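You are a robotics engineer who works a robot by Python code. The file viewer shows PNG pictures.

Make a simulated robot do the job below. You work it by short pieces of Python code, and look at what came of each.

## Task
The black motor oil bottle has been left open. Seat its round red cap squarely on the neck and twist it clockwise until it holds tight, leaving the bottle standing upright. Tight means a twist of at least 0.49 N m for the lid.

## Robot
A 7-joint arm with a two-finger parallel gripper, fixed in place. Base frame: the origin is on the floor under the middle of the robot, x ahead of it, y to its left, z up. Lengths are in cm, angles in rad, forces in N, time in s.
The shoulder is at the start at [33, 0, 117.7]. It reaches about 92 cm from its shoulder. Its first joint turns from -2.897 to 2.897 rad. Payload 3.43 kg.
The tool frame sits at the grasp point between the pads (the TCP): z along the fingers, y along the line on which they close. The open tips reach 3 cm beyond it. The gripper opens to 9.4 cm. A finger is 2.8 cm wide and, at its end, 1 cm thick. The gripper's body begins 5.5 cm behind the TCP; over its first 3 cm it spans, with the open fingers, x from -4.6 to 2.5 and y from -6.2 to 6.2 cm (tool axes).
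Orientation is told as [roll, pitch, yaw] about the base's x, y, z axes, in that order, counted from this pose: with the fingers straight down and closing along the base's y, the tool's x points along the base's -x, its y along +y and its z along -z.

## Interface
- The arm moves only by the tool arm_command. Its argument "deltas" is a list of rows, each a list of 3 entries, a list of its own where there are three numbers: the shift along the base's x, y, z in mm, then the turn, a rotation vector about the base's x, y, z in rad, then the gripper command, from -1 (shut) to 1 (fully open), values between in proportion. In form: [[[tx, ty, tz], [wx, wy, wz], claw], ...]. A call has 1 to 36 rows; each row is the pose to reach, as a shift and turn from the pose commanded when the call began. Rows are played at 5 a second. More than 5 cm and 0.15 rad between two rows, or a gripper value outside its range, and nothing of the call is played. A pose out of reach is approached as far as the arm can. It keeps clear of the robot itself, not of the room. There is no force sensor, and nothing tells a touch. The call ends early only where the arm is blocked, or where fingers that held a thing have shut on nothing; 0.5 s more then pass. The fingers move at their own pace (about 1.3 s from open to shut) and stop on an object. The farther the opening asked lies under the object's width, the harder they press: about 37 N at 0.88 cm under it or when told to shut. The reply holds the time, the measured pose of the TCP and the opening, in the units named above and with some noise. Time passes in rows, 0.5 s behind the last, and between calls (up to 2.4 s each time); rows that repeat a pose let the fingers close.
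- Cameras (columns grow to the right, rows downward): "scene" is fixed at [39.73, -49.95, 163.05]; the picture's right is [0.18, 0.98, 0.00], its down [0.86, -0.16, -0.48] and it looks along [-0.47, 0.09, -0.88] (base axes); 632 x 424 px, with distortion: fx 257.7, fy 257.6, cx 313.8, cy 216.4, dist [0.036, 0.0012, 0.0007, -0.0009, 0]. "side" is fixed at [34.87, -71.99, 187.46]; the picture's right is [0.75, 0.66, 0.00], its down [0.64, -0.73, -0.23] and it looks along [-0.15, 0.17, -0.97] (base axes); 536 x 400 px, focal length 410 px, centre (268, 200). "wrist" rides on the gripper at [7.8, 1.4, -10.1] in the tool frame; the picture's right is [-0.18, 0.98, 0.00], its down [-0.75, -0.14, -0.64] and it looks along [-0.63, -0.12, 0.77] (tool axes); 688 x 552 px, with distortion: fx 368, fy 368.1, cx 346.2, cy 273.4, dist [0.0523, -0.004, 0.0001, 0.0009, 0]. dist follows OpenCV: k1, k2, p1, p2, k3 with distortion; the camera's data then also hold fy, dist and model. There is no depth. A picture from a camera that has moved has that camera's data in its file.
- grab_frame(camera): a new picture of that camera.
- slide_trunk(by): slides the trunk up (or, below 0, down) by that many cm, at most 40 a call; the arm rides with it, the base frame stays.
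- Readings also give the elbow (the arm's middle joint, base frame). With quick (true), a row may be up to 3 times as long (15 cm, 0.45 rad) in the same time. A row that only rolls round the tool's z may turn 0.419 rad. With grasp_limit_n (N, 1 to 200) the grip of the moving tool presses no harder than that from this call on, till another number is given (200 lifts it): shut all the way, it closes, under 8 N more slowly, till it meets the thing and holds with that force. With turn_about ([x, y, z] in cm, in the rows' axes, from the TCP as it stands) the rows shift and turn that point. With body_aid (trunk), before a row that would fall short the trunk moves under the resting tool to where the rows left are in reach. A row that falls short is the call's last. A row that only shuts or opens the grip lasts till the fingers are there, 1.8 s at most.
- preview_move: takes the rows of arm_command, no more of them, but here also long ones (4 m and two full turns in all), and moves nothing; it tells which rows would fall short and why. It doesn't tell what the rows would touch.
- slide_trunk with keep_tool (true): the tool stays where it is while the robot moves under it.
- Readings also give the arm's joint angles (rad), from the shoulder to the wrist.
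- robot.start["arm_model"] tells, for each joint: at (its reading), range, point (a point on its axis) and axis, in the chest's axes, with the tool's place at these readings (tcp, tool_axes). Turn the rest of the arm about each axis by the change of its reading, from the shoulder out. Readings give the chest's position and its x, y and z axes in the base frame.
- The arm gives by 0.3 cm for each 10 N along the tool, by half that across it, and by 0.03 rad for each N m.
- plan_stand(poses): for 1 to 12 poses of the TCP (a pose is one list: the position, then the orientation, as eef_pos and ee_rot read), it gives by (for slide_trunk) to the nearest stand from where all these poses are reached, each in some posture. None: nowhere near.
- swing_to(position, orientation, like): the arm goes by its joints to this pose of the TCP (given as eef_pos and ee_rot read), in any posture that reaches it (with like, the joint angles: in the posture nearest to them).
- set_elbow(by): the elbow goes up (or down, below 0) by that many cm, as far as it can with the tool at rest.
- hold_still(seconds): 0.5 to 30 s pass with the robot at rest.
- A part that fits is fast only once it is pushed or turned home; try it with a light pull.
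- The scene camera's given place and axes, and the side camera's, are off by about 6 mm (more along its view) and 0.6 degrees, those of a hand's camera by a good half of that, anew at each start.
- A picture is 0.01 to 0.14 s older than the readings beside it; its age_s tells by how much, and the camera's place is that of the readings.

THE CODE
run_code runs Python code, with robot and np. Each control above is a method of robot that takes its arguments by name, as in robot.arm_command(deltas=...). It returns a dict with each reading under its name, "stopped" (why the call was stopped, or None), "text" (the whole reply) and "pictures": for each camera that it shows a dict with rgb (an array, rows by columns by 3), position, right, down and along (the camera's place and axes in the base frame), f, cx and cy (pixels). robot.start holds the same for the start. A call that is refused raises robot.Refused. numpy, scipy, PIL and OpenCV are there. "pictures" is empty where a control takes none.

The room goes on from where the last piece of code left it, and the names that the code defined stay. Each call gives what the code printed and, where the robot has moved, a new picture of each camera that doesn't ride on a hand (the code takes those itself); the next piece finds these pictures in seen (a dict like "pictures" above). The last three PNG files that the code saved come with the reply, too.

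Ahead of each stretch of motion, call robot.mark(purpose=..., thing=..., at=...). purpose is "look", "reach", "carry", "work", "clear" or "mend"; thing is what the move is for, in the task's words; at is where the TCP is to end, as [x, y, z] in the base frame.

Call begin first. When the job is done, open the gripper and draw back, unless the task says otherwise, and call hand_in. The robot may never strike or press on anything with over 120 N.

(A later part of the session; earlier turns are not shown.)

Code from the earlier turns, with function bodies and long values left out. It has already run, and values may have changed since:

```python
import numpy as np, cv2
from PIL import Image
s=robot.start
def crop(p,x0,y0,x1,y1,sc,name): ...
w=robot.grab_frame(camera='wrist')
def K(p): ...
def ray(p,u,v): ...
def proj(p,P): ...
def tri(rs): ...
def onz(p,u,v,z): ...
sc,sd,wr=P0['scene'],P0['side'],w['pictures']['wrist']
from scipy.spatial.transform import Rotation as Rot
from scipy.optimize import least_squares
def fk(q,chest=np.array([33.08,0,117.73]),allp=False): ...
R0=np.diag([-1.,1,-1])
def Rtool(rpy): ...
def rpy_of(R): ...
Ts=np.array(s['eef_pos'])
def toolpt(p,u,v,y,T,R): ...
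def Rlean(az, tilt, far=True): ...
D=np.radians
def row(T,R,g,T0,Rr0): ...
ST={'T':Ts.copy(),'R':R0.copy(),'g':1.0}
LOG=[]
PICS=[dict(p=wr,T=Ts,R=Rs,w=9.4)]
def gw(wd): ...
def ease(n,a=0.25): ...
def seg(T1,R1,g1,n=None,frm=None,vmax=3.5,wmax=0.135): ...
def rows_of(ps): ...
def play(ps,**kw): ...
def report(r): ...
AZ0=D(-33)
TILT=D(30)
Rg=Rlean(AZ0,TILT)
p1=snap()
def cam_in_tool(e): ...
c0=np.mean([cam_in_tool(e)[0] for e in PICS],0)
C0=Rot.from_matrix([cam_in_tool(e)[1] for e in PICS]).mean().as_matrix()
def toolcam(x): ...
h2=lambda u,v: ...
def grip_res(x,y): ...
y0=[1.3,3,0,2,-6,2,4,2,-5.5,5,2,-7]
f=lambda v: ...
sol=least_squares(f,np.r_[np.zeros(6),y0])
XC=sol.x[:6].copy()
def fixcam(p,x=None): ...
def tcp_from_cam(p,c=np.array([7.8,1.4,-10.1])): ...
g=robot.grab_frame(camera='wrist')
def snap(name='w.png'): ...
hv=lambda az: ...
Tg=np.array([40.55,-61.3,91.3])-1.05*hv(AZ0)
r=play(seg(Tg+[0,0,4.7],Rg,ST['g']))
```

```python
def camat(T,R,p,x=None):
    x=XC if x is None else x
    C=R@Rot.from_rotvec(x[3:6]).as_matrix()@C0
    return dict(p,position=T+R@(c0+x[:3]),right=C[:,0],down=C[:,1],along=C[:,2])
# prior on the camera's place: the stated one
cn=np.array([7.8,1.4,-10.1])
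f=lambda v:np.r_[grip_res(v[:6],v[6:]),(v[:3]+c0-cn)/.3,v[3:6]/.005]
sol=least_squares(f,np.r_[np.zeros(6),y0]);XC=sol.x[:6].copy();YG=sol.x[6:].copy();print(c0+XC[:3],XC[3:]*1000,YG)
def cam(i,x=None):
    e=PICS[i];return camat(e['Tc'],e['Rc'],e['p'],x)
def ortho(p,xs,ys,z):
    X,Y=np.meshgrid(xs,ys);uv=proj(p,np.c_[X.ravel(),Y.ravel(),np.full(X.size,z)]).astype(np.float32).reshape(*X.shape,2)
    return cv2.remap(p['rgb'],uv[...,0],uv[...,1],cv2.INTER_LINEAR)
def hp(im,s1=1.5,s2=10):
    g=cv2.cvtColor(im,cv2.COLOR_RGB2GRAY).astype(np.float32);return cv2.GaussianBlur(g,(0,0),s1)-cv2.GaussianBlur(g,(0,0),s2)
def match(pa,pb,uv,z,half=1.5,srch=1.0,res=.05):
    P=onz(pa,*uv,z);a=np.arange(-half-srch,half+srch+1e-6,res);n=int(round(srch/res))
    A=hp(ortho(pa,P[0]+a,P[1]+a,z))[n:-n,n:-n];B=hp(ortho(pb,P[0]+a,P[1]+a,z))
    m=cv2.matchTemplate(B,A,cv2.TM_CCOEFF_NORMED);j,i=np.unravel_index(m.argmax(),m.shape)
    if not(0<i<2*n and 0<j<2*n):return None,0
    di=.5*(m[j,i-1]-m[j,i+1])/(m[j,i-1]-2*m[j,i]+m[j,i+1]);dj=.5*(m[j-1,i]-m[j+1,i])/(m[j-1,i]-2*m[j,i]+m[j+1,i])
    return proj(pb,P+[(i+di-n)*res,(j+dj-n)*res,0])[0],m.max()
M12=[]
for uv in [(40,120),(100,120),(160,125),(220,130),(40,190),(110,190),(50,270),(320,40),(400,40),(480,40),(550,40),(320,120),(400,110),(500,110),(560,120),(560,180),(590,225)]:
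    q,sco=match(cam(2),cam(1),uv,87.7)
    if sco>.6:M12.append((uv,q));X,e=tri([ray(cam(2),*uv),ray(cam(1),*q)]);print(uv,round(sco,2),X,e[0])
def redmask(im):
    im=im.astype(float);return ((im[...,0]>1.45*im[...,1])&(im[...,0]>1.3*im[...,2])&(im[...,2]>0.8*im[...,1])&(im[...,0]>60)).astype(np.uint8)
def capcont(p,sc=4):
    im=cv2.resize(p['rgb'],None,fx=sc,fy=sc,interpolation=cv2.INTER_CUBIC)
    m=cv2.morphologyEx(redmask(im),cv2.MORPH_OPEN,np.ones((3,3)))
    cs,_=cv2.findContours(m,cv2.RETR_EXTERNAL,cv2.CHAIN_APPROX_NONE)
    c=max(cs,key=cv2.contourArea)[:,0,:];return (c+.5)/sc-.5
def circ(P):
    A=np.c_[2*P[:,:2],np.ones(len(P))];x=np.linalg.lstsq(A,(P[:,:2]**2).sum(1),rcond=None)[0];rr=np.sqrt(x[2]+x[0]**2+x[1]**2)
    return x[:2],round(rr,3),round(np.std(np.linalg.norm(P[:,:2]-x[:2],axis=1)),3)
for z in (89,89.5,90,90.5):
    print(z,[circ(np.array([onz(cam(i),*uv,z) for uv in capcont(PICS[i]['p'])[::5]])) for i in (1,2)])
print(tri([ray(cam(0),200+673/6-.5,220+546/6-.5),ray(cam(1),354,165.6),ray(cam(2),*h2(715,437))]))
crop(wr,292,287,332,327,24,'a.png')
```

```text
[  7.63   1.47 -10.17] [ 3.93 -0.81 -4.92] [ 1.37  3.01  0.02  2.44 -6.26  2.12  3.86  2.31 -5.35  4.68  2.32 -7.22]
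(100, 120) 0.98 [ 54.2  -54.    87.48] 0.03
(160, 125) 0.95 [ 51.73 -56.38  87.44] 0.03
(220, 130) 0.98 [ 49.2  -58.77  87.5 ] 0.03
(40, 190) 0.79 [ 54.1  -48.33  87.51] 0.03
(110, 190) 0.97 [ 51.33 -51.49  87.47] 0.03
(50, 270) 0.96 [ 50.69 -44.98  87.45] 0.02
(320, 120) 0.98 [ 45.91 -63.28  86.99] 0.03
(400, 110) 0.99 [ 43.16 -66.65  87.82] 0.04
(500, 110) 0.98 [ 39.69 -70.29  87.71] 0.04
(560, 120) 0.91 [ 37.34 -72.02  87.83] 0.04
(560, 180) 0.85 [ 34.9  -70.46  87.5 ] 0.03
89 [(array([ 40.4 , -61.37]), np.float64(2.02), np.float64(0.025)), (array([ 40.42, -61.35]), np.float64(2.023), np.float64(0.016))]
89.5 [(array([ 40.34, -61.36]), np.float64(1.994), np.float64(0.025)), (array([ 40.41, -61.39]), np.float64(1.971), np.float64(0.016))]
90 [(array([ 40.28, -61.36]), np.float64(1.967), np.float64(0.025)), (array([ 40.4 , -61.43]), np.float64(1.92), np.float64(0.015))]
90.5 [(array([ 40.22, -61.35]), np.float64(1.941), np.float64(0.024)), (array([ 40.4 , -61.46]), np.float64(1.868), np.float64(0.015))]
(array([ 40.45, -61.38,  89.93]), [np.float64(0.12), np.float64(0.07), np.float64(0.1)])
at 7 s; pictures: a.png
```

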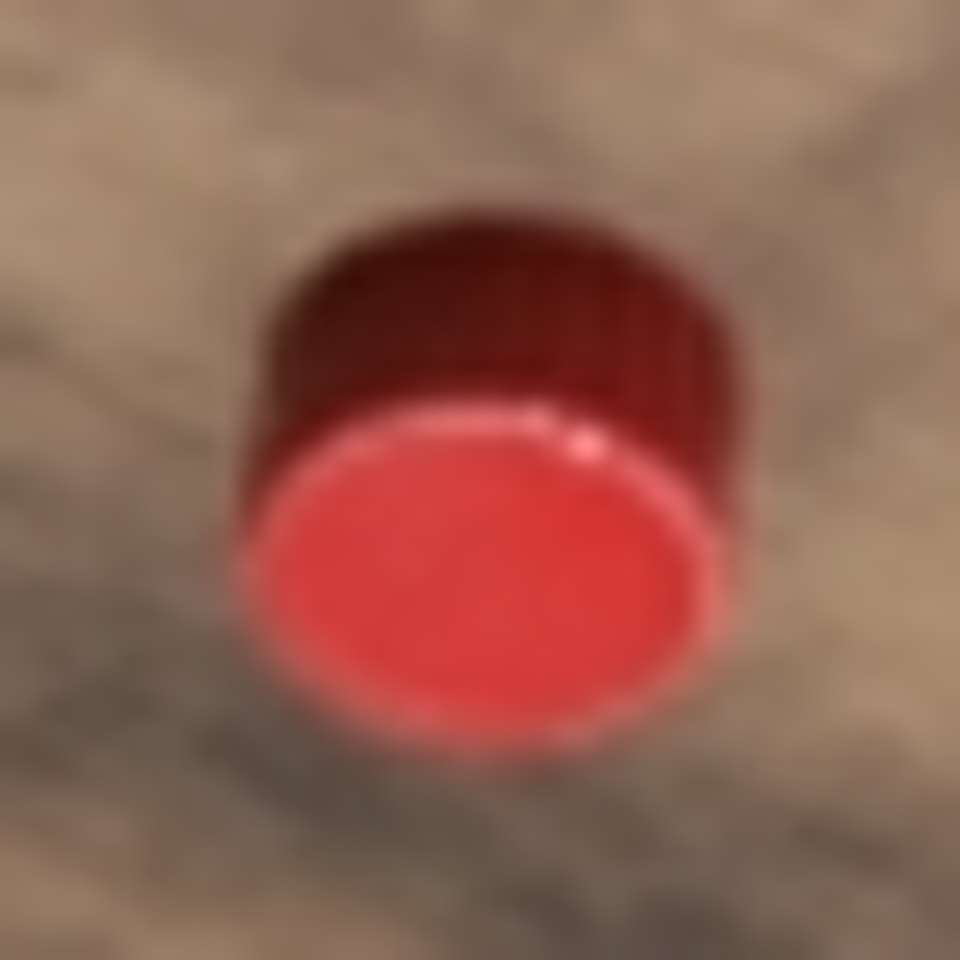

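```python
for z in (107,108,109,110,111): print(z,onz(cam(1),*h2(1341,85),z))
Tg=np.array([40.41,-61.39,91.2])-1.0*hv(AZ0)
robot.mark(purpose='reach',thing='red cap',at=Tg.tolist())
ps=seg(Tg,Rg,gw(5.6),n=5)+[(Tg,Rg,-1)]
r=play(ps);p3=snap()
```

```text
107 [ 32.39 -75.33 107.  ]
108 [ 32.55 -74.63 108.  ]
109 [ 32.71 -73.93 109.  ]
110 [ 32.87 -73.23 110.  ]
111 [ 33.03 -72.53 111.  ]
t 9.6 stopped None pos [ 39.56 -60.86  91.3 ] dpos [-0.01 -0.01  0.1 ] drot(mrad) [ 1.6   0.87 -1.13] w 3.8 q [0.887, 1.593, 1.909, 1.728, 2.065, 1.496, -2.135] elbow [53.58, -30.69, 117.4] chest [33.09, 0.02, 117.75]
cam-tcp d [-0.17  0.17 -0.01] fk d [-0.1   0.01  0.1 ]
at 10 s; pictures: scene, side, w.png
```

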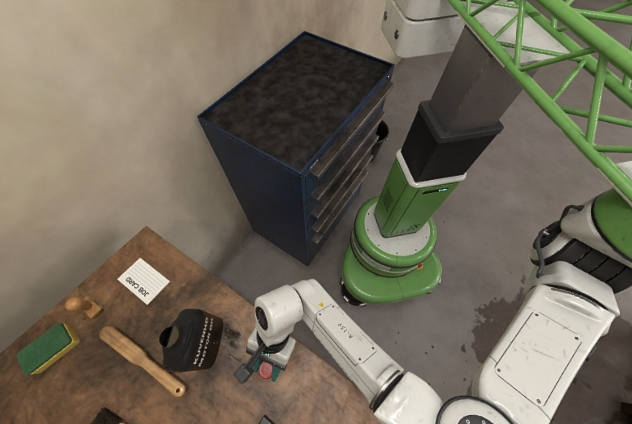

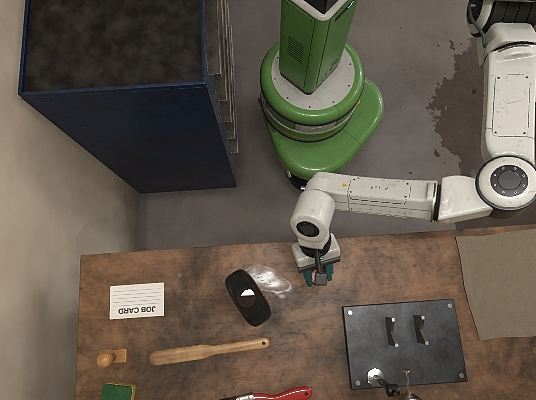

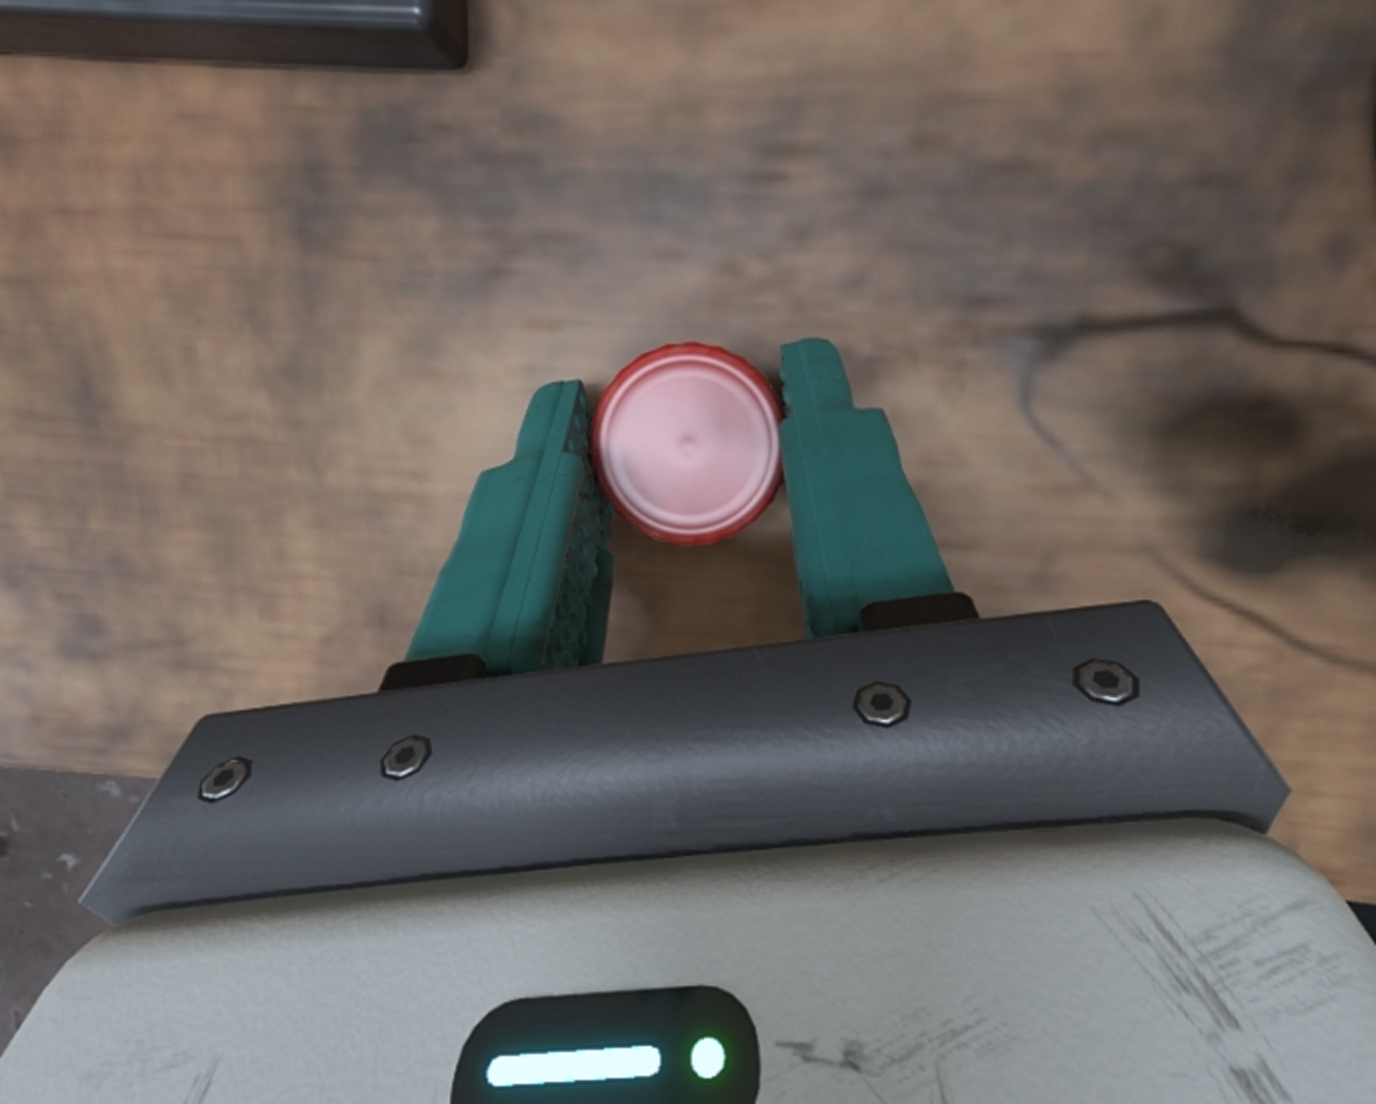

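```python
def bez(ctrl,n):
    from math import comb
    ctrl=np.array(ctrl,float);k=len(ctrl)-1;t=np.linspace(0,1,300)
    P=sum(comb(k,i)*((1-t)**(k-i)*t**i)[:,None]*ctrl[i] for i in range(k+1))
    L=np.r_[0,np.cumsum(np.linalg.norm(np.diff(P,axis=0),axis=1))];L/=L[-1]
    return [np.array([np.interp(u,L,P[:,j]) for j in range(3)]) for u in ease(n)]
neck=np.array([31.9,-75.3,109.])
TA=neck+[0,0,6]-(4.2+1.0)*hv(AZ0)+2.0*hv(AZ0+np.pi/2)
ps=[(P,Rg,-1) for P in bez([Tg,Tg+[0,0,12],[35,-64,117],TA],12)]
print(np.array([p[0] for p in ps]));print(robot.preview_move(deltas=rows_of(ps))['text'])
robot.mark(purpose='carry',thing='red cap',at=(neck+[0,0,2.5]-hv(AZ0)).tolist())
r=play(ps);p4=snap()
```

```text
[[ 39.56 -60.85  92.15]
 [ 39.47 -60.92  94.43]
 [ 39.18 -61.13  97.45]
 [ 38.7  -61.49 100.57]
 [ 38.03 -62.01 103.63]
 [ 37.15 -62.72 106.6 ]
 [ 36.02 -63.67 109.41]
 [ 34.6  -64.92 111.96]
 [ 32.82 -66.57 113.99]
 [ 30.8  -68.54 115.08]
 [ 29.24 -70.14 115.14]
 [ 28.63 -70.79 115.  ]]
every row is in reach
t 12.3 stopped None pos [ 28.62 -70.83 114.98] dpos [-0.01 -0.04 -0.02] drot(mrad) [ 1.78 -0.44 -0.63] w 3.8 q [1.36, 1.85, 1.712, 1.023, 1.775, 1.703, -1.745] elbow [36.86, -35.51, 127.63] chest [33.09, 0.0, 117.75]
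cam-tcp d [-0.05 -0.07 -0.03] fk d [-0.11 -0.09 -0.  ]
at 12 s; pictures: scene, side, w.png
```

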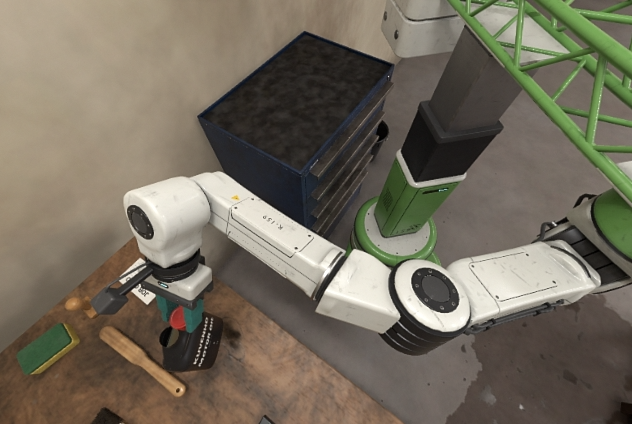

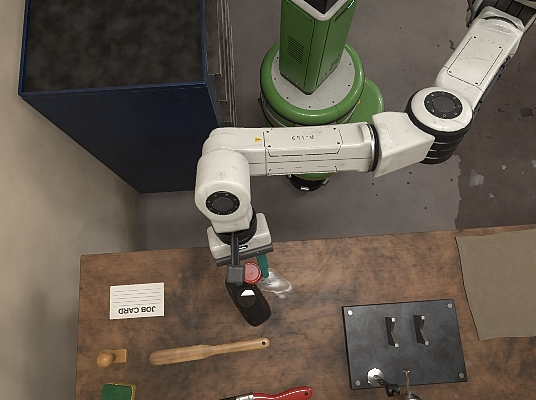

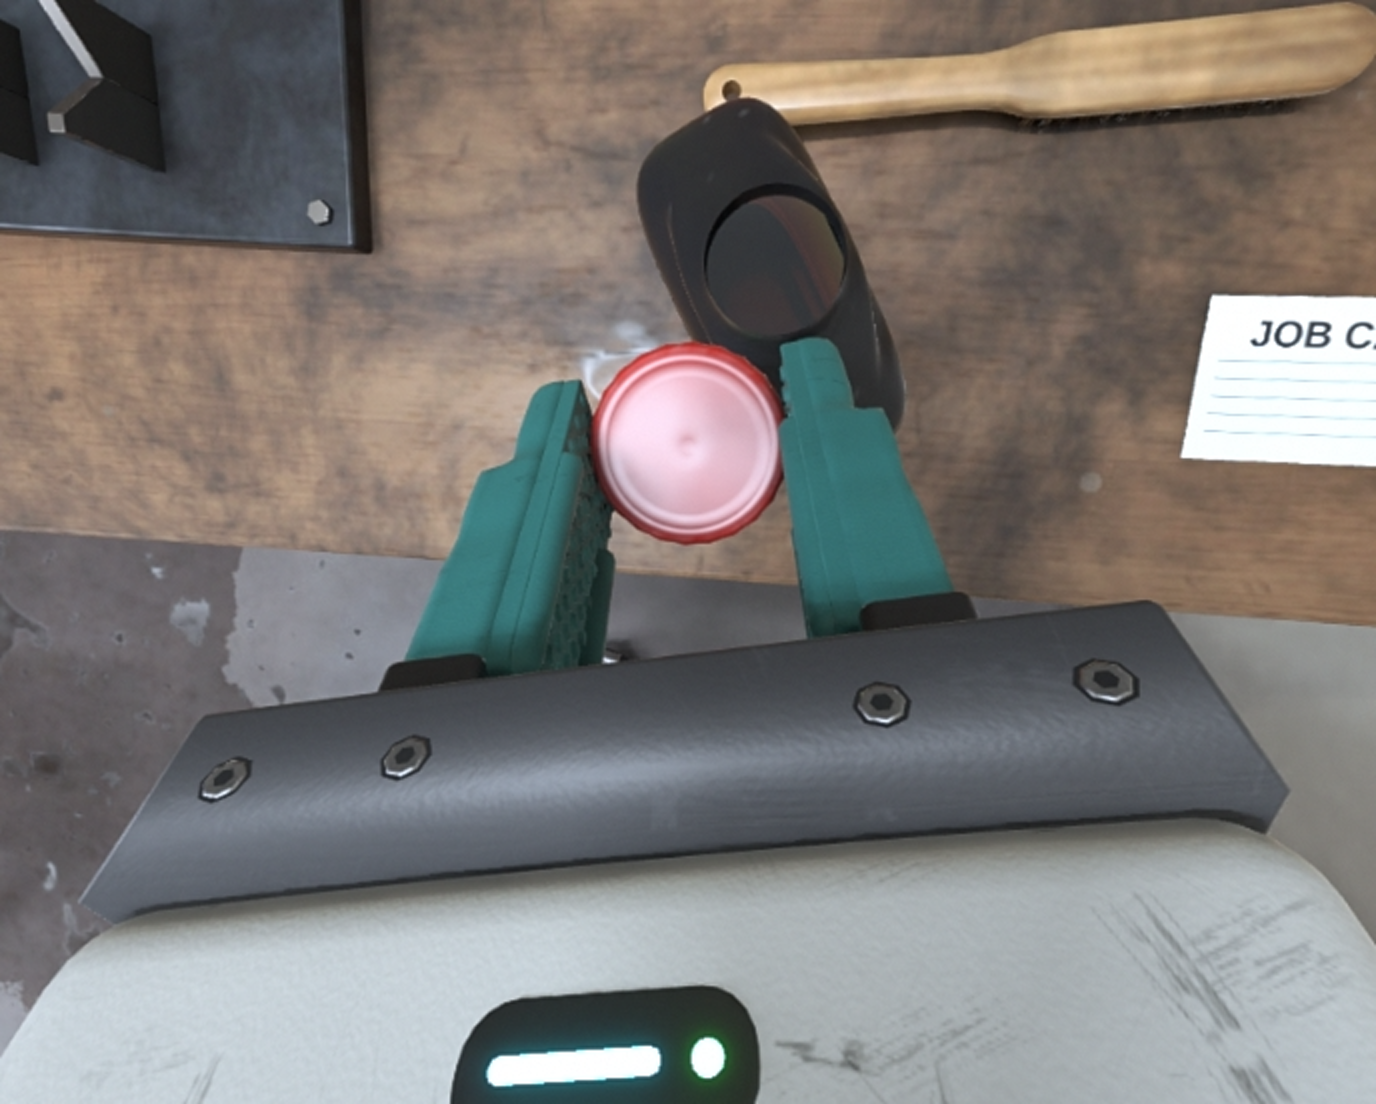

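```python
def avg(camera,n=6):
    ims=[robot.grab_frame(camera=camera)['pictures'][camera] for i in range(n)]
    return dict(ims[0],rgb=np.mean([i['rgb'] for i in ims],0).round().astype(np.uint8))
def cropg(p,x0,y0,x1,y1,sc,name,lo=0,hi=110,curves=()):
    im=cv2.resize(p['rgb'][y0:y1,x0:x1].astype(np.float32),None,fx=sc,fy=sc,interpolation=cv2.INTER_CUBIC)
    im=np.ascontiguousarray(np.clip((im-lo)/(hi-lo)*255,0,255).astype(np.uint8))
    for uv,col in curves:
        for u,v in uv: cv2.circle(im,(int(round((u+.5-x0)*sc)),int(round((v+.5-y0)*sc))),2,col,-1)
    if name: Image.fromarray(im).save(name)
    return im
p4a=avg('wrist');sc4=avg('scene');sd4=avg('side')
cropg(p4a,335,75,440,185,9,'a.png')
cropg(p1,610,0,688,110,9,'b.png')
cropg(sc4,150,310,205,360,18,'c.png',hi=90)
```

```text
at 12 s; pictures: a.png, b.png, c.png
```

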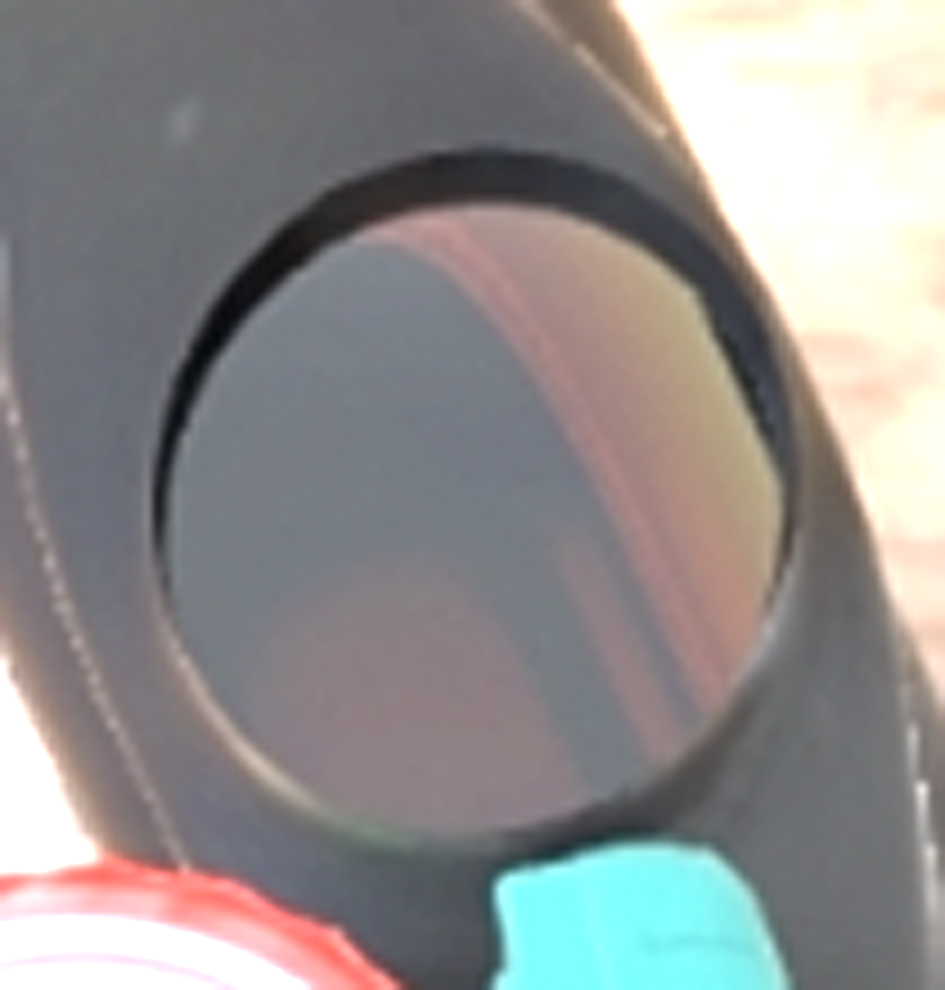

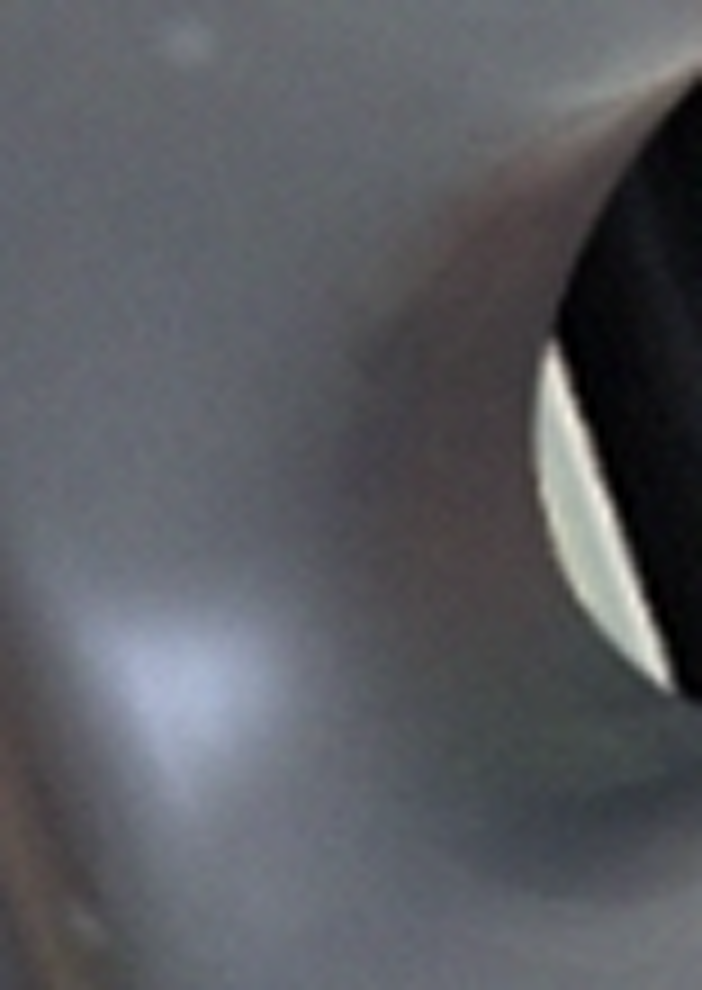

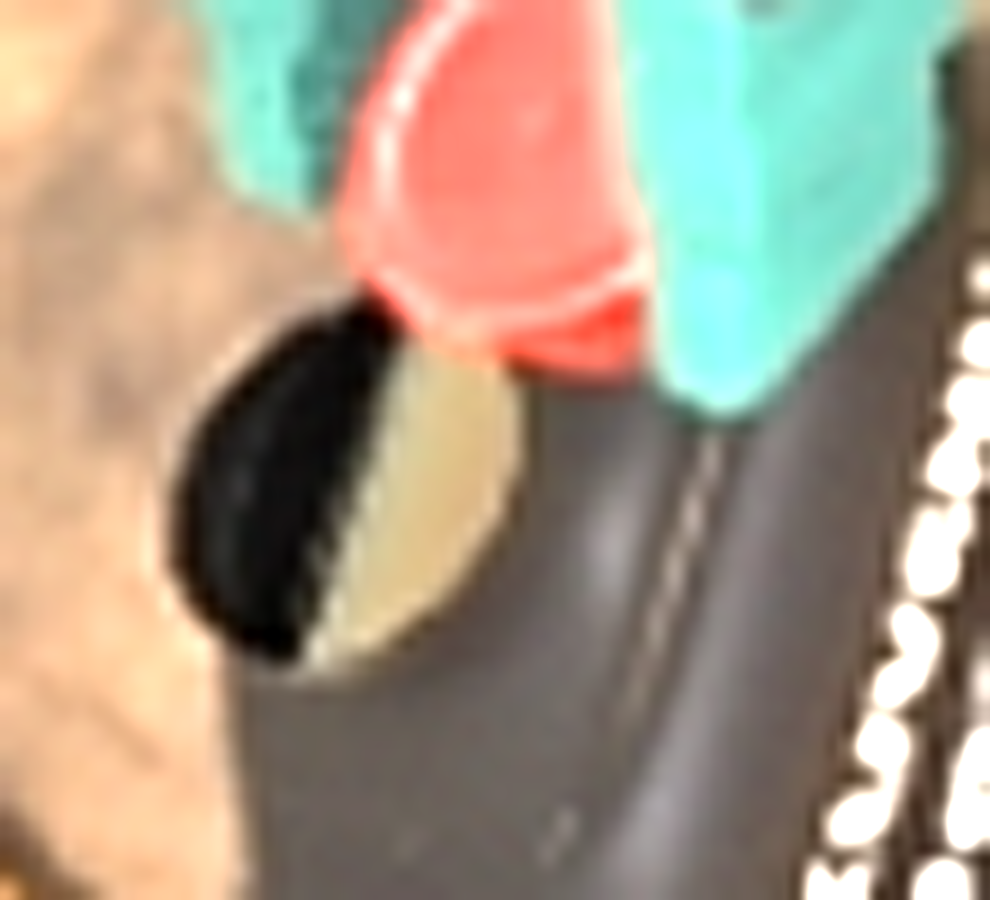

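```python
rim4=np.array([(490,147),(400,163),(320,200),(240,272),(180,375),(153,490),(163,595),(225,735),(320,805),(450,835),(600,800),(700,735),(770,615),(798,490),(780,350),(720,240),(650,187),(570,155)])/9-.5+[335,75]
rim1=np.array([(698,73),(650,135),(600,215),(560,305),(535,420),(540,490),(570,580),(620,650),(670,693)])/9-.5+[610,0]
def fr(v):
    out=[]
    for c,pts in ((cam(4),rim4),(cam(1),rim1)):
        P=np.array([onz(c,*uv,v[2]) for uv in pts]);out+=list(np.linalg.norm(P[:,:2]-v[:2],axis=1)-v[3])
    return out
so=least_squares(fr,[32,-75.3,109,1.7]);print(so.x,so.fun);NK=so.x
cc=capcont(p4a)
cc=cc[(cc[:,0]<385)&(cc[:,0]>300)]
for dz in (1.2,1.5,1.8,2.1):
    P=np.array([onz(cam(4),*uv,TA[2]-dz) for uv in cc[::4]]);c_,r_,e_=circ(P);d=np.r_[c_,0]-TA
    d2=onz(cam(4),*h2(688,443),TA[2]-dz)-TA
    print(dz,r_,e_,'h',d@hv(AZ0),'left',d@hv(AZ0+np.pi/2),d2@hv(AZ0),d2@hv(AZ0+np.pi/2))
# table check between the pictures
for i,j,uvs in ((4,1,[(40,170),(100,170),(160,180),(230,150),(230,60),(260,100),(60,230)]),(3,2,[(60,120),(140,120),(200,150),(100,250),(480,90),(560,120),(580,200)]),(4,2,[(100,170),(160,180),(230,150),(260,100)])):
  for uv in uvs:
    q,sco=match(cam(i),cam(j),uv,87.55)
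    if sco>.7:X,e=tri([ray(cam(i),*uv),ray(cam(j),*q)]);print(i,j,uv,round(sco,2),X,e[0])
```

```text
[ 31.6  -75.36 108.82   1.71] [-0.01 -0.02 -0.02 -0.02 -0.02 -0.01 -0.    0.05  0.02 -0.   -0.02  0.02
 -0.02 -0.02  0.    0.03  0.01  0.    0.03  0.01  0.    0.    0.01  0.
 -0.01 -0.02 -0.02]
1.2 1.767 0.107 h 1.1163112791899177 left -0.009263865519954347 1.164203584879383 -0.01027313621227414
1.5 1.805 0.109 h 1.10741666732556 left 0.022450341771659096 1.1563484761570517 0.021419164845343647
1.8 1.843 0.112 h 1.0985220554608468 left 0.054164549063363425 1.1484933674347249 0.05311146590294751
2.1 1.882 0.114 h 1.0896274435962658 left 0.08587875635491656 1.1406382587124013 0.08480376696055338
4 1 (40, 170) 0.98 [ 57.28 -46.89  87.15] 0.02
4 1 (100, 170) 0.96 [ 52.69 -52.09  87.23] 0.02
4 1 (160, 180) 0.98 [ 47.37 -56.46  87.37] 0.01
4 1 (230, 150) 0.92 [ 44.22 -64.61  87.52] 0.0
4 1 (260, 100) 0.98 [ 45.5  -70.48  87.5 ] 0.0
4 1 (60, 230) 0.96 [ 51.54 -43.36  87.13] 0.01
3 2 (60, 120) 0.96 [ 52.22 -54.67  87.32] 0.04
3 2 (140, 120) 0.98 [ 49.82 -57.37  87.31] 0.04
3 2 (480, 90) 0.94 [ 40.79 -68.46  88.14] 0.01
3 2 (560, 120) 0.98 [ 37.88 -70.05  87.77] 0.02
3 2 (580, 200) 0.77 [ 33.09 -70.93  82.07] 0.04
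4 2 (100, 170) 0.99 [ 50.76 -53.78  90.59] 0.05
4 2 (230, 150) 0.92 [ 44.23 -64.64  87.59] 0.03
at 12 s; pictures: none, as the robot has not moved
```

```python
def caphull(p):
    im=cv2.resize(p['rgb'],None,fx=4,fy=4,interpolation=cv2.INTER_CUBIC)
    m=cv2.morphologyEx(redmask(im),cv2.MORPH_OPEN,np.ones((5,5)));m[:400]=0;m[1400:]=0;m[:,:1000]=0;m[:,1800:]=0
    hh=cv2.convexHull(cv2.findNonZero(m))[:,0,:];return (hh+.5)/4-.5
cc=caphull(p4a);cc=cc[cc[:,0]<388]
for dz in (1.55,1.8):
    P=np.array([onz(cam(4),*uv,TA[2]-dz) for uv in cc]);c_,r_,e_=circ(P);d=np.r_[c_,0]-TA
    print(dz,r_,e_,'h',d@hv(AZ0),'left',d@hv(AZ0+np.pi/2))
HO=float(d@hv(AZ0));LO=0.02
assert 1.0<HO<1.3
AX=NK[:2].copy()
def pose(az,z,g,ax=None,ho=None):
    ax=AX if ax is None else ax;ho=HO if ho is None else ho
    return (np.r_[ax,z]-ho*hv(az)-LO*hv(az+np.pi/2),Rlean(az,TILT),g)
TB=pose(AZ0,111.2,-1)[0];up=TB.copy();up[2]=113.2
ps=[(P,Rg,-1) for P in bez([TA,[TB[0],TB[1],115],[TB[0],TB[1],114.6],up],6)]+[(np.r_[TB[:2],z],Rg,-1) for z in (112.7,112.2,111.8,111.45,111.2)]
print(np.array([p[0] for p in ps]))
chk=ps+[pose(D(a),110,-1) for a in range(-33,-160,-10)]
print(robot.preview_move(deltas=rows_of(chk))['text'])
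robot.mark(purpose='carry',thing='red cap',at=TB.tolist())
r=play(ps);p5=snap()
```

```text
1.55 1.93 0.018 h 1.114516970367244 left 0.002018511484491905
1.8 1.964 0.018 h 1.1072562001995245 left 0.027993339685472633
[[ 28.89 -71.3  115.  ]
 [ 29.39 -72.28 114.97]
 [ 29.9  -73.28 114.89]
 [ 30.4  -74.26 114.63]
 [ 30.65 -74.76 113.76]
 [ 30.66 -74.77 113.2 ]
 [ 30.66 -74.77 112.7 ]
 [ 30.66 -74.77 112.2 ]
 [ 30.66 -74.77 111.8 ]
 [ 30.66 -74.77 111.45]
 [ 30.66 -74.77 111.2 ]]
every row is in reach
t 14.6 stopped None pos [ 30.6  -74.91 112.06] dpos [-0.06 -0.14  0.86] drot(mrad) [-5.66  0.81 -2.64] w 3.8 q [1.494, 1.772, 1.777, 0.667, 1.813, 1.593, -1.553] elbow [32.27, -36.53, 124.42] chest [33.07, 0.02, 117.78]
cam-tcp d [-0.06  0.03  0.9 ] fk d [ 0.07 -0.07  0.95]
at 15 s; pictures: scene, side, w.png
```

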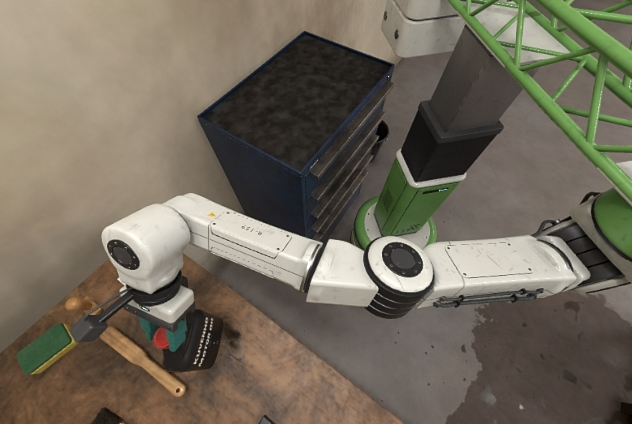

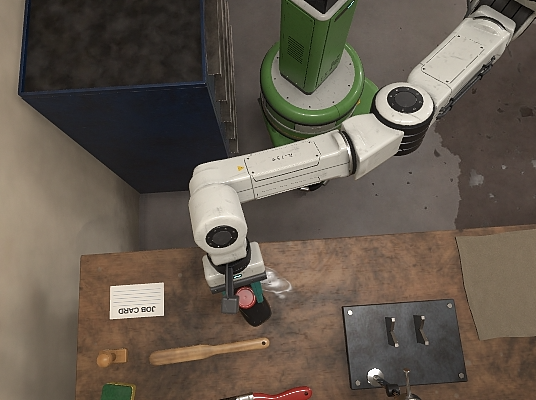

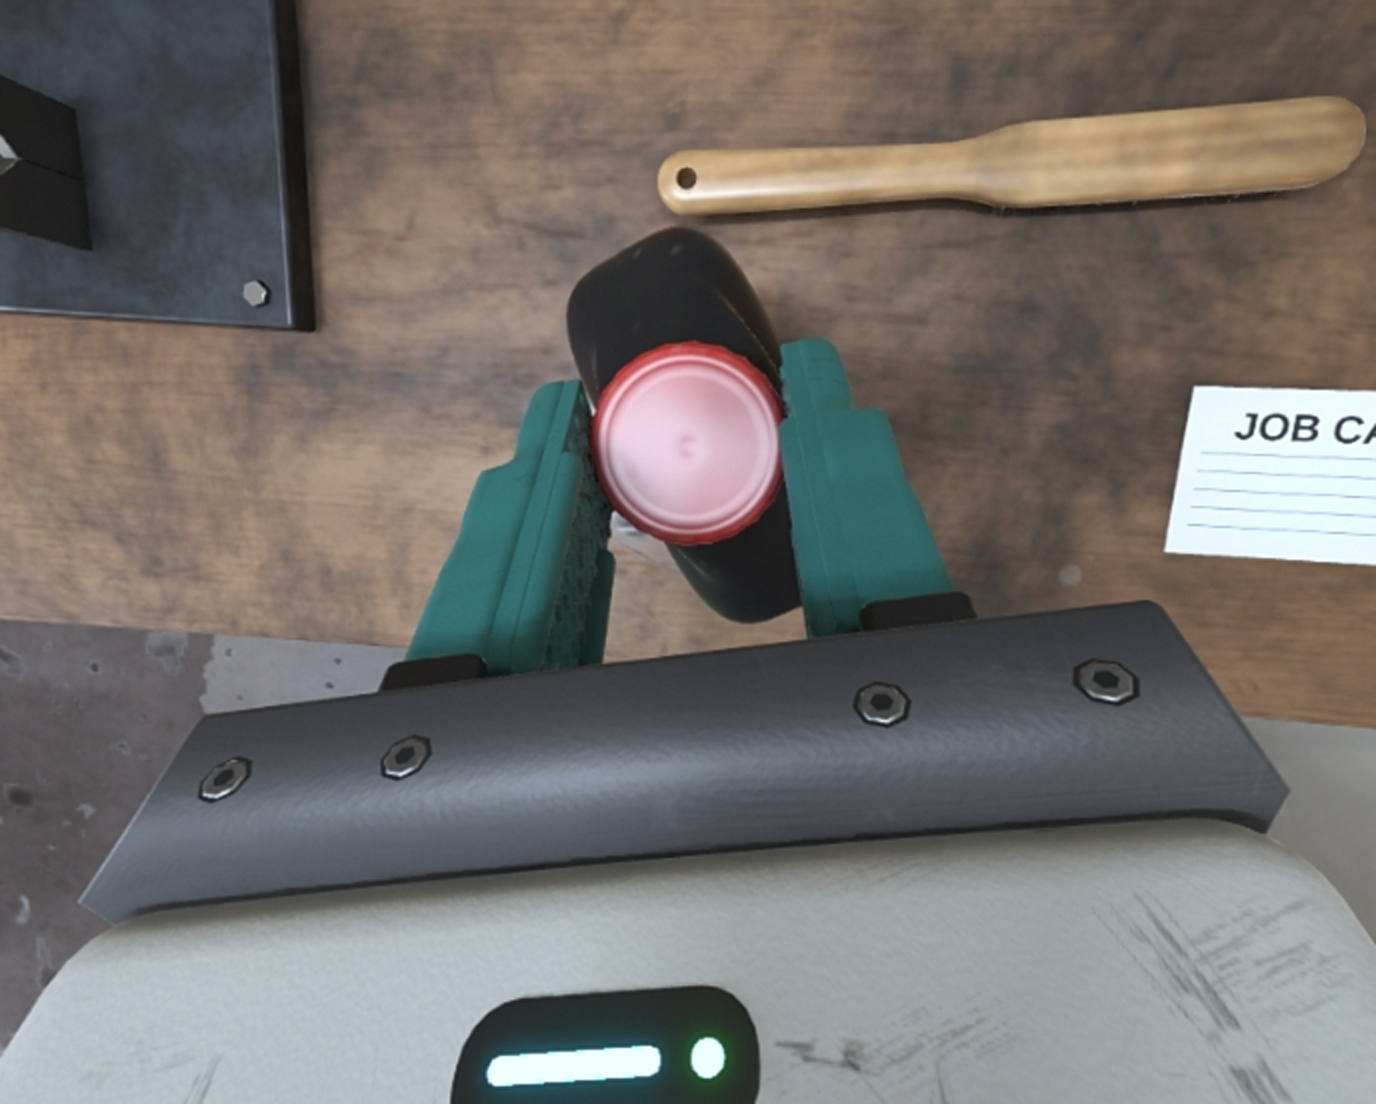

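```python
p5a=avg('wrist');sc5=avg('scene');sd5=avg('side')
PICS[4]['p']=p4a;PICS[5]['p']=p5a
a=np.hstack([cropg(x,145,295,235,380,6,None,hi=170) for x in (sc,sc5)]);b=np.hstack([cropg(x,205,255,295,340,6,None,hi=170) for x in (sd,sd5)])
Image.fromarray(np.vstack([a,b])).save('a.png')
ZT=87.55
def vispose(ref,p,T,R,uvs,it=3,half=1.8,srch=1.2,verbose=True,thr=.8):
    for k in range(it):
        c=camat(T,R,p);O=[];U=[]
        for uv in uvs:
            q,sco=match(c,ref,uv,ZT,half=half,srch=srch,res=.08)
            if sco>thr:O.append(onz(ref,*q,ZT));U.append(uv)
        O=np.array(O);U=np.array(U,float)
        ff=lambda v:(proj(camat(T+v[:3],Rot.from_rotvec(v[3:]).as_matrix()@R,p),O)-U).ravel()
        so=least_squares(ff,np.zeros(6),loss='soft_l1',f_scale=.15)
        T=T+so.x[:3];R=Rot.from_rotvec(so.x[3:]).as_matrix()@R
    if verbose:print('n',len(U),'med res',np.median(abs(so.fun)))
    return T,R
uvs=[(30,200),(80,200),(130,200),(180,200),(30,270),(90,270),(150,280),(200,130),(240,110),(480,150),(540,150),(600,150),(650,150),(500,220),(560,220),(530,270),(630,240),(640,320)]
T5,R5=vispose(cam(4),p5a,ST['Tm'],ST['Rm'],uvs);print(T5,T5-ST['T'],Rot.from_matrix(R5@Rg.T).as_rotvec()*1000)
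c5=camat(T5,R5,p5a)
th=np.linspace(0,2*np.pi,60);ring=lambda x,y,z,r_:np.c_[x+r_*np.cos(th),y+r_*np.sin(th),np.full(60,z)]
Image.fromarray(np.hstack([cropg(p4a,280,155,410,290,5,None,hi=255),cropg(p5a,280,155,410,290,5,None,hi=255,curves=[(proj(c5,ring(*NK[:2],T5[2]-1.75,1.96)),(0,0,255))])])).save('b.png')
xs=np.arange(22,41,.03);ys=np.arange(-68,-82,-.03)
Image.fromarray(np.vstack([ortho(cam(4),xs,ys,103),ortho(c5,xs,ys,103)])).save('c.png')
```

```text
n 18 med res 0.05193744792734378
[ 30.69 -74.76 112.07] [0.02 0.01 0.87] [-5.79  0.77  0.16]
at 15 s; pictures: a.png, b.png, c.png
```

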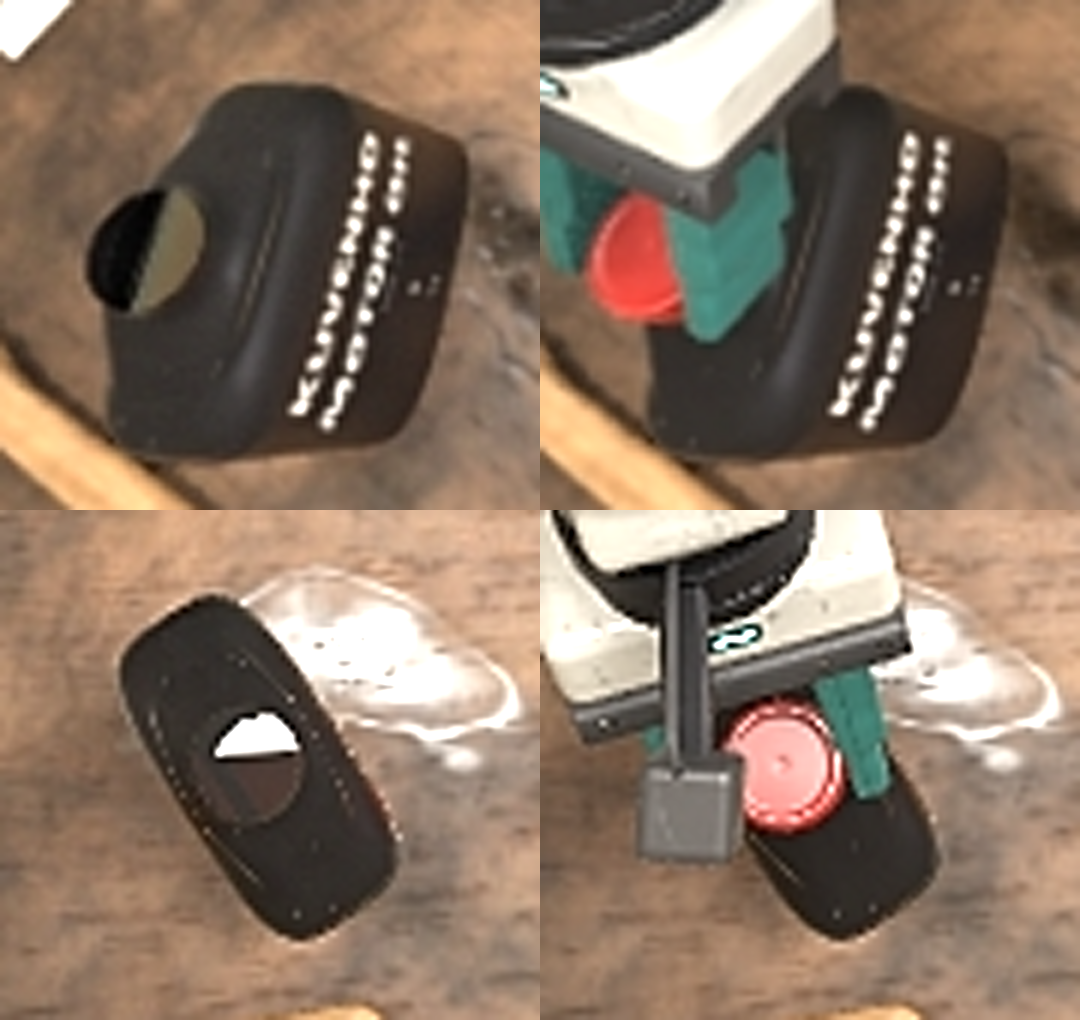

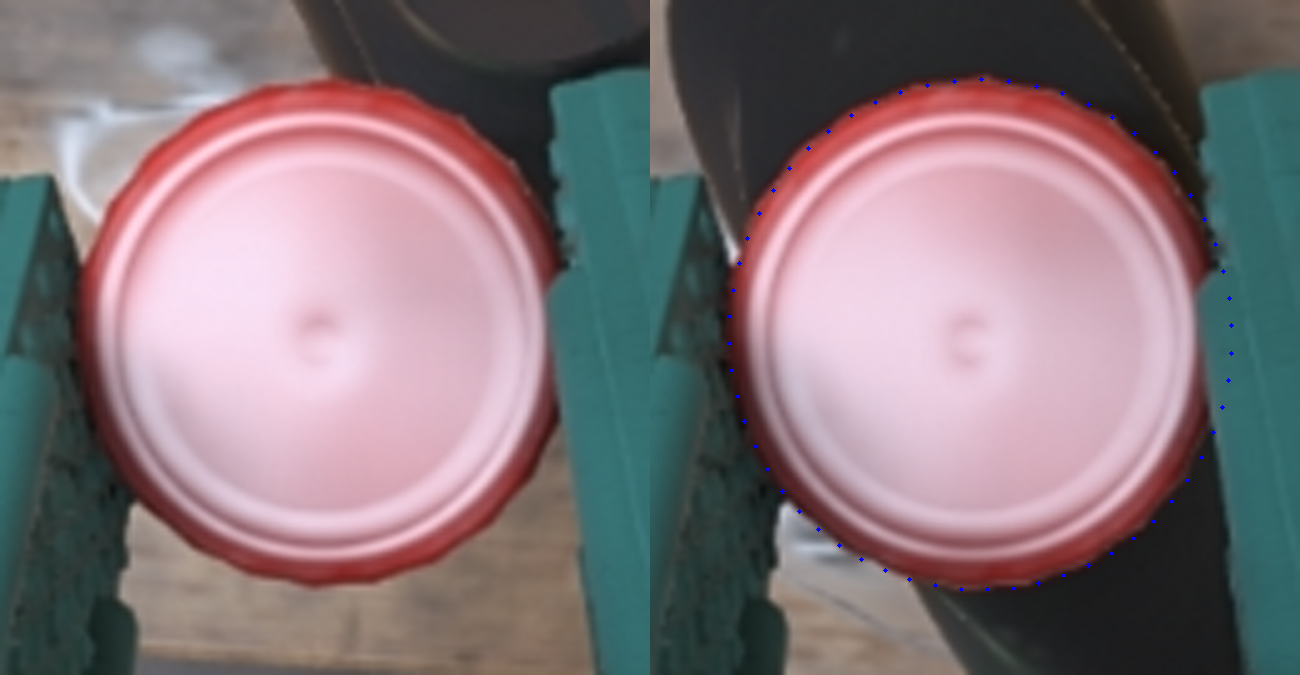

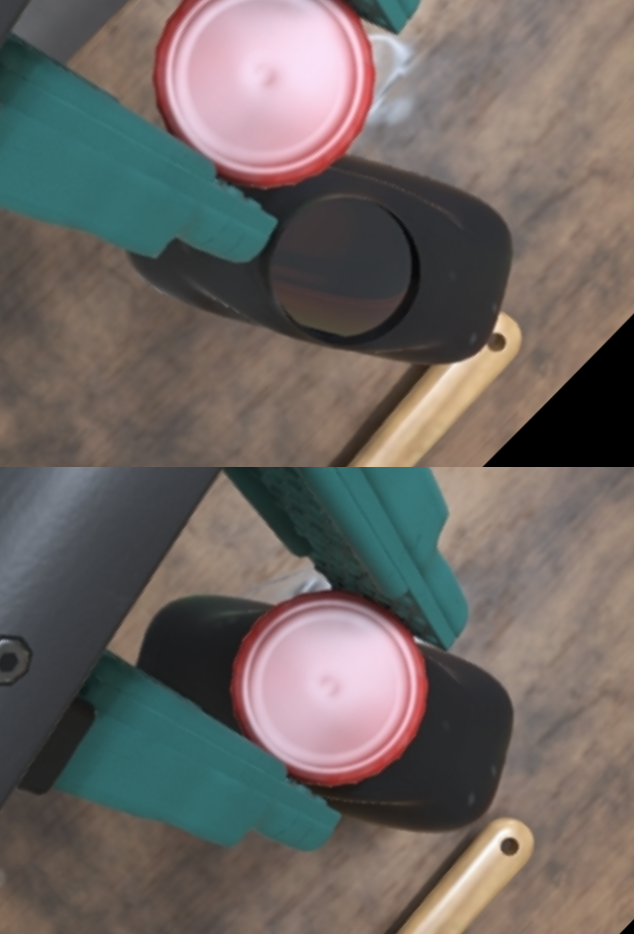

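```python
def arc(a0,a1,z0,z1,g0,g1=None,n=None,ho0=None,ho1=None,zf=1.,wmax=.135):
    g1=g0 if g1 is None else g1;ho0=HO if ho0 is None else ho0;ho1=ho0 if ho1 is None else ho1
    if n is None:n=max(2,int(np.ceil(1.22*abs(D(a1-a0))/wmax)))
    return [pose(D(a0+(a1-a0)*u),z0+(z1-z0)*min(1,u/zf),g0+(g1-g0)*u,ho=ho0+(ho1-ho0)*min(1,u/zf)) for u in ease(n)]
ps=arc(-33,-153,111.5,111.45,-1,ho0=HO-.03)
print(len(ps),robot.preview_move(deltas=rows_of(ps))['text'])
robot.mark(purpose='work',thing='red cap',at=ps[-1][0].tolist())
r=play(ps);p6=snap()
def compare(name='a.png'):
    s_=avg('scene');d_=avg('side')
    a=np.hstack([cropg(x,145,295,235,380,6,None,hi=170) for x in (sc,s_)]);b=np.hstack([cropg(x,205,255,295,340,6,None,hi=170) for x in (sd,d_)])
    Image.fromarray(np.vstack([a,b])).save(name);return s_,d_
sc6,sd6=compare()
c6=camat(ST['Tm'],ST['Rm'],p6)
Image.fromarray(np.vstack([ortho(c5,xs,ys,103),ortho(c6,xs,ys,103)])).save('c.png')
```

```text
19 every row is in reach
t 18.9 stopped None pos [ 32.29 -74.87 111.99] dpos [-0.26 -0.02  0.54] drot(mrad) [-3.99  4.03  0.77] w 3.8 q [1.325, 1.73, 1.304, 0.438, 1.335, 1.487, 0.871] elbow [38.36, -36.36, 124.43] chest [32.94, -0.04, 117.64]
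cam-tcp d [-0.07  0.09  0.51] fk d [-0.23 -0.06  0.63]
at 19 s; pictures: scene, side, w.png, a.png, c.png
```

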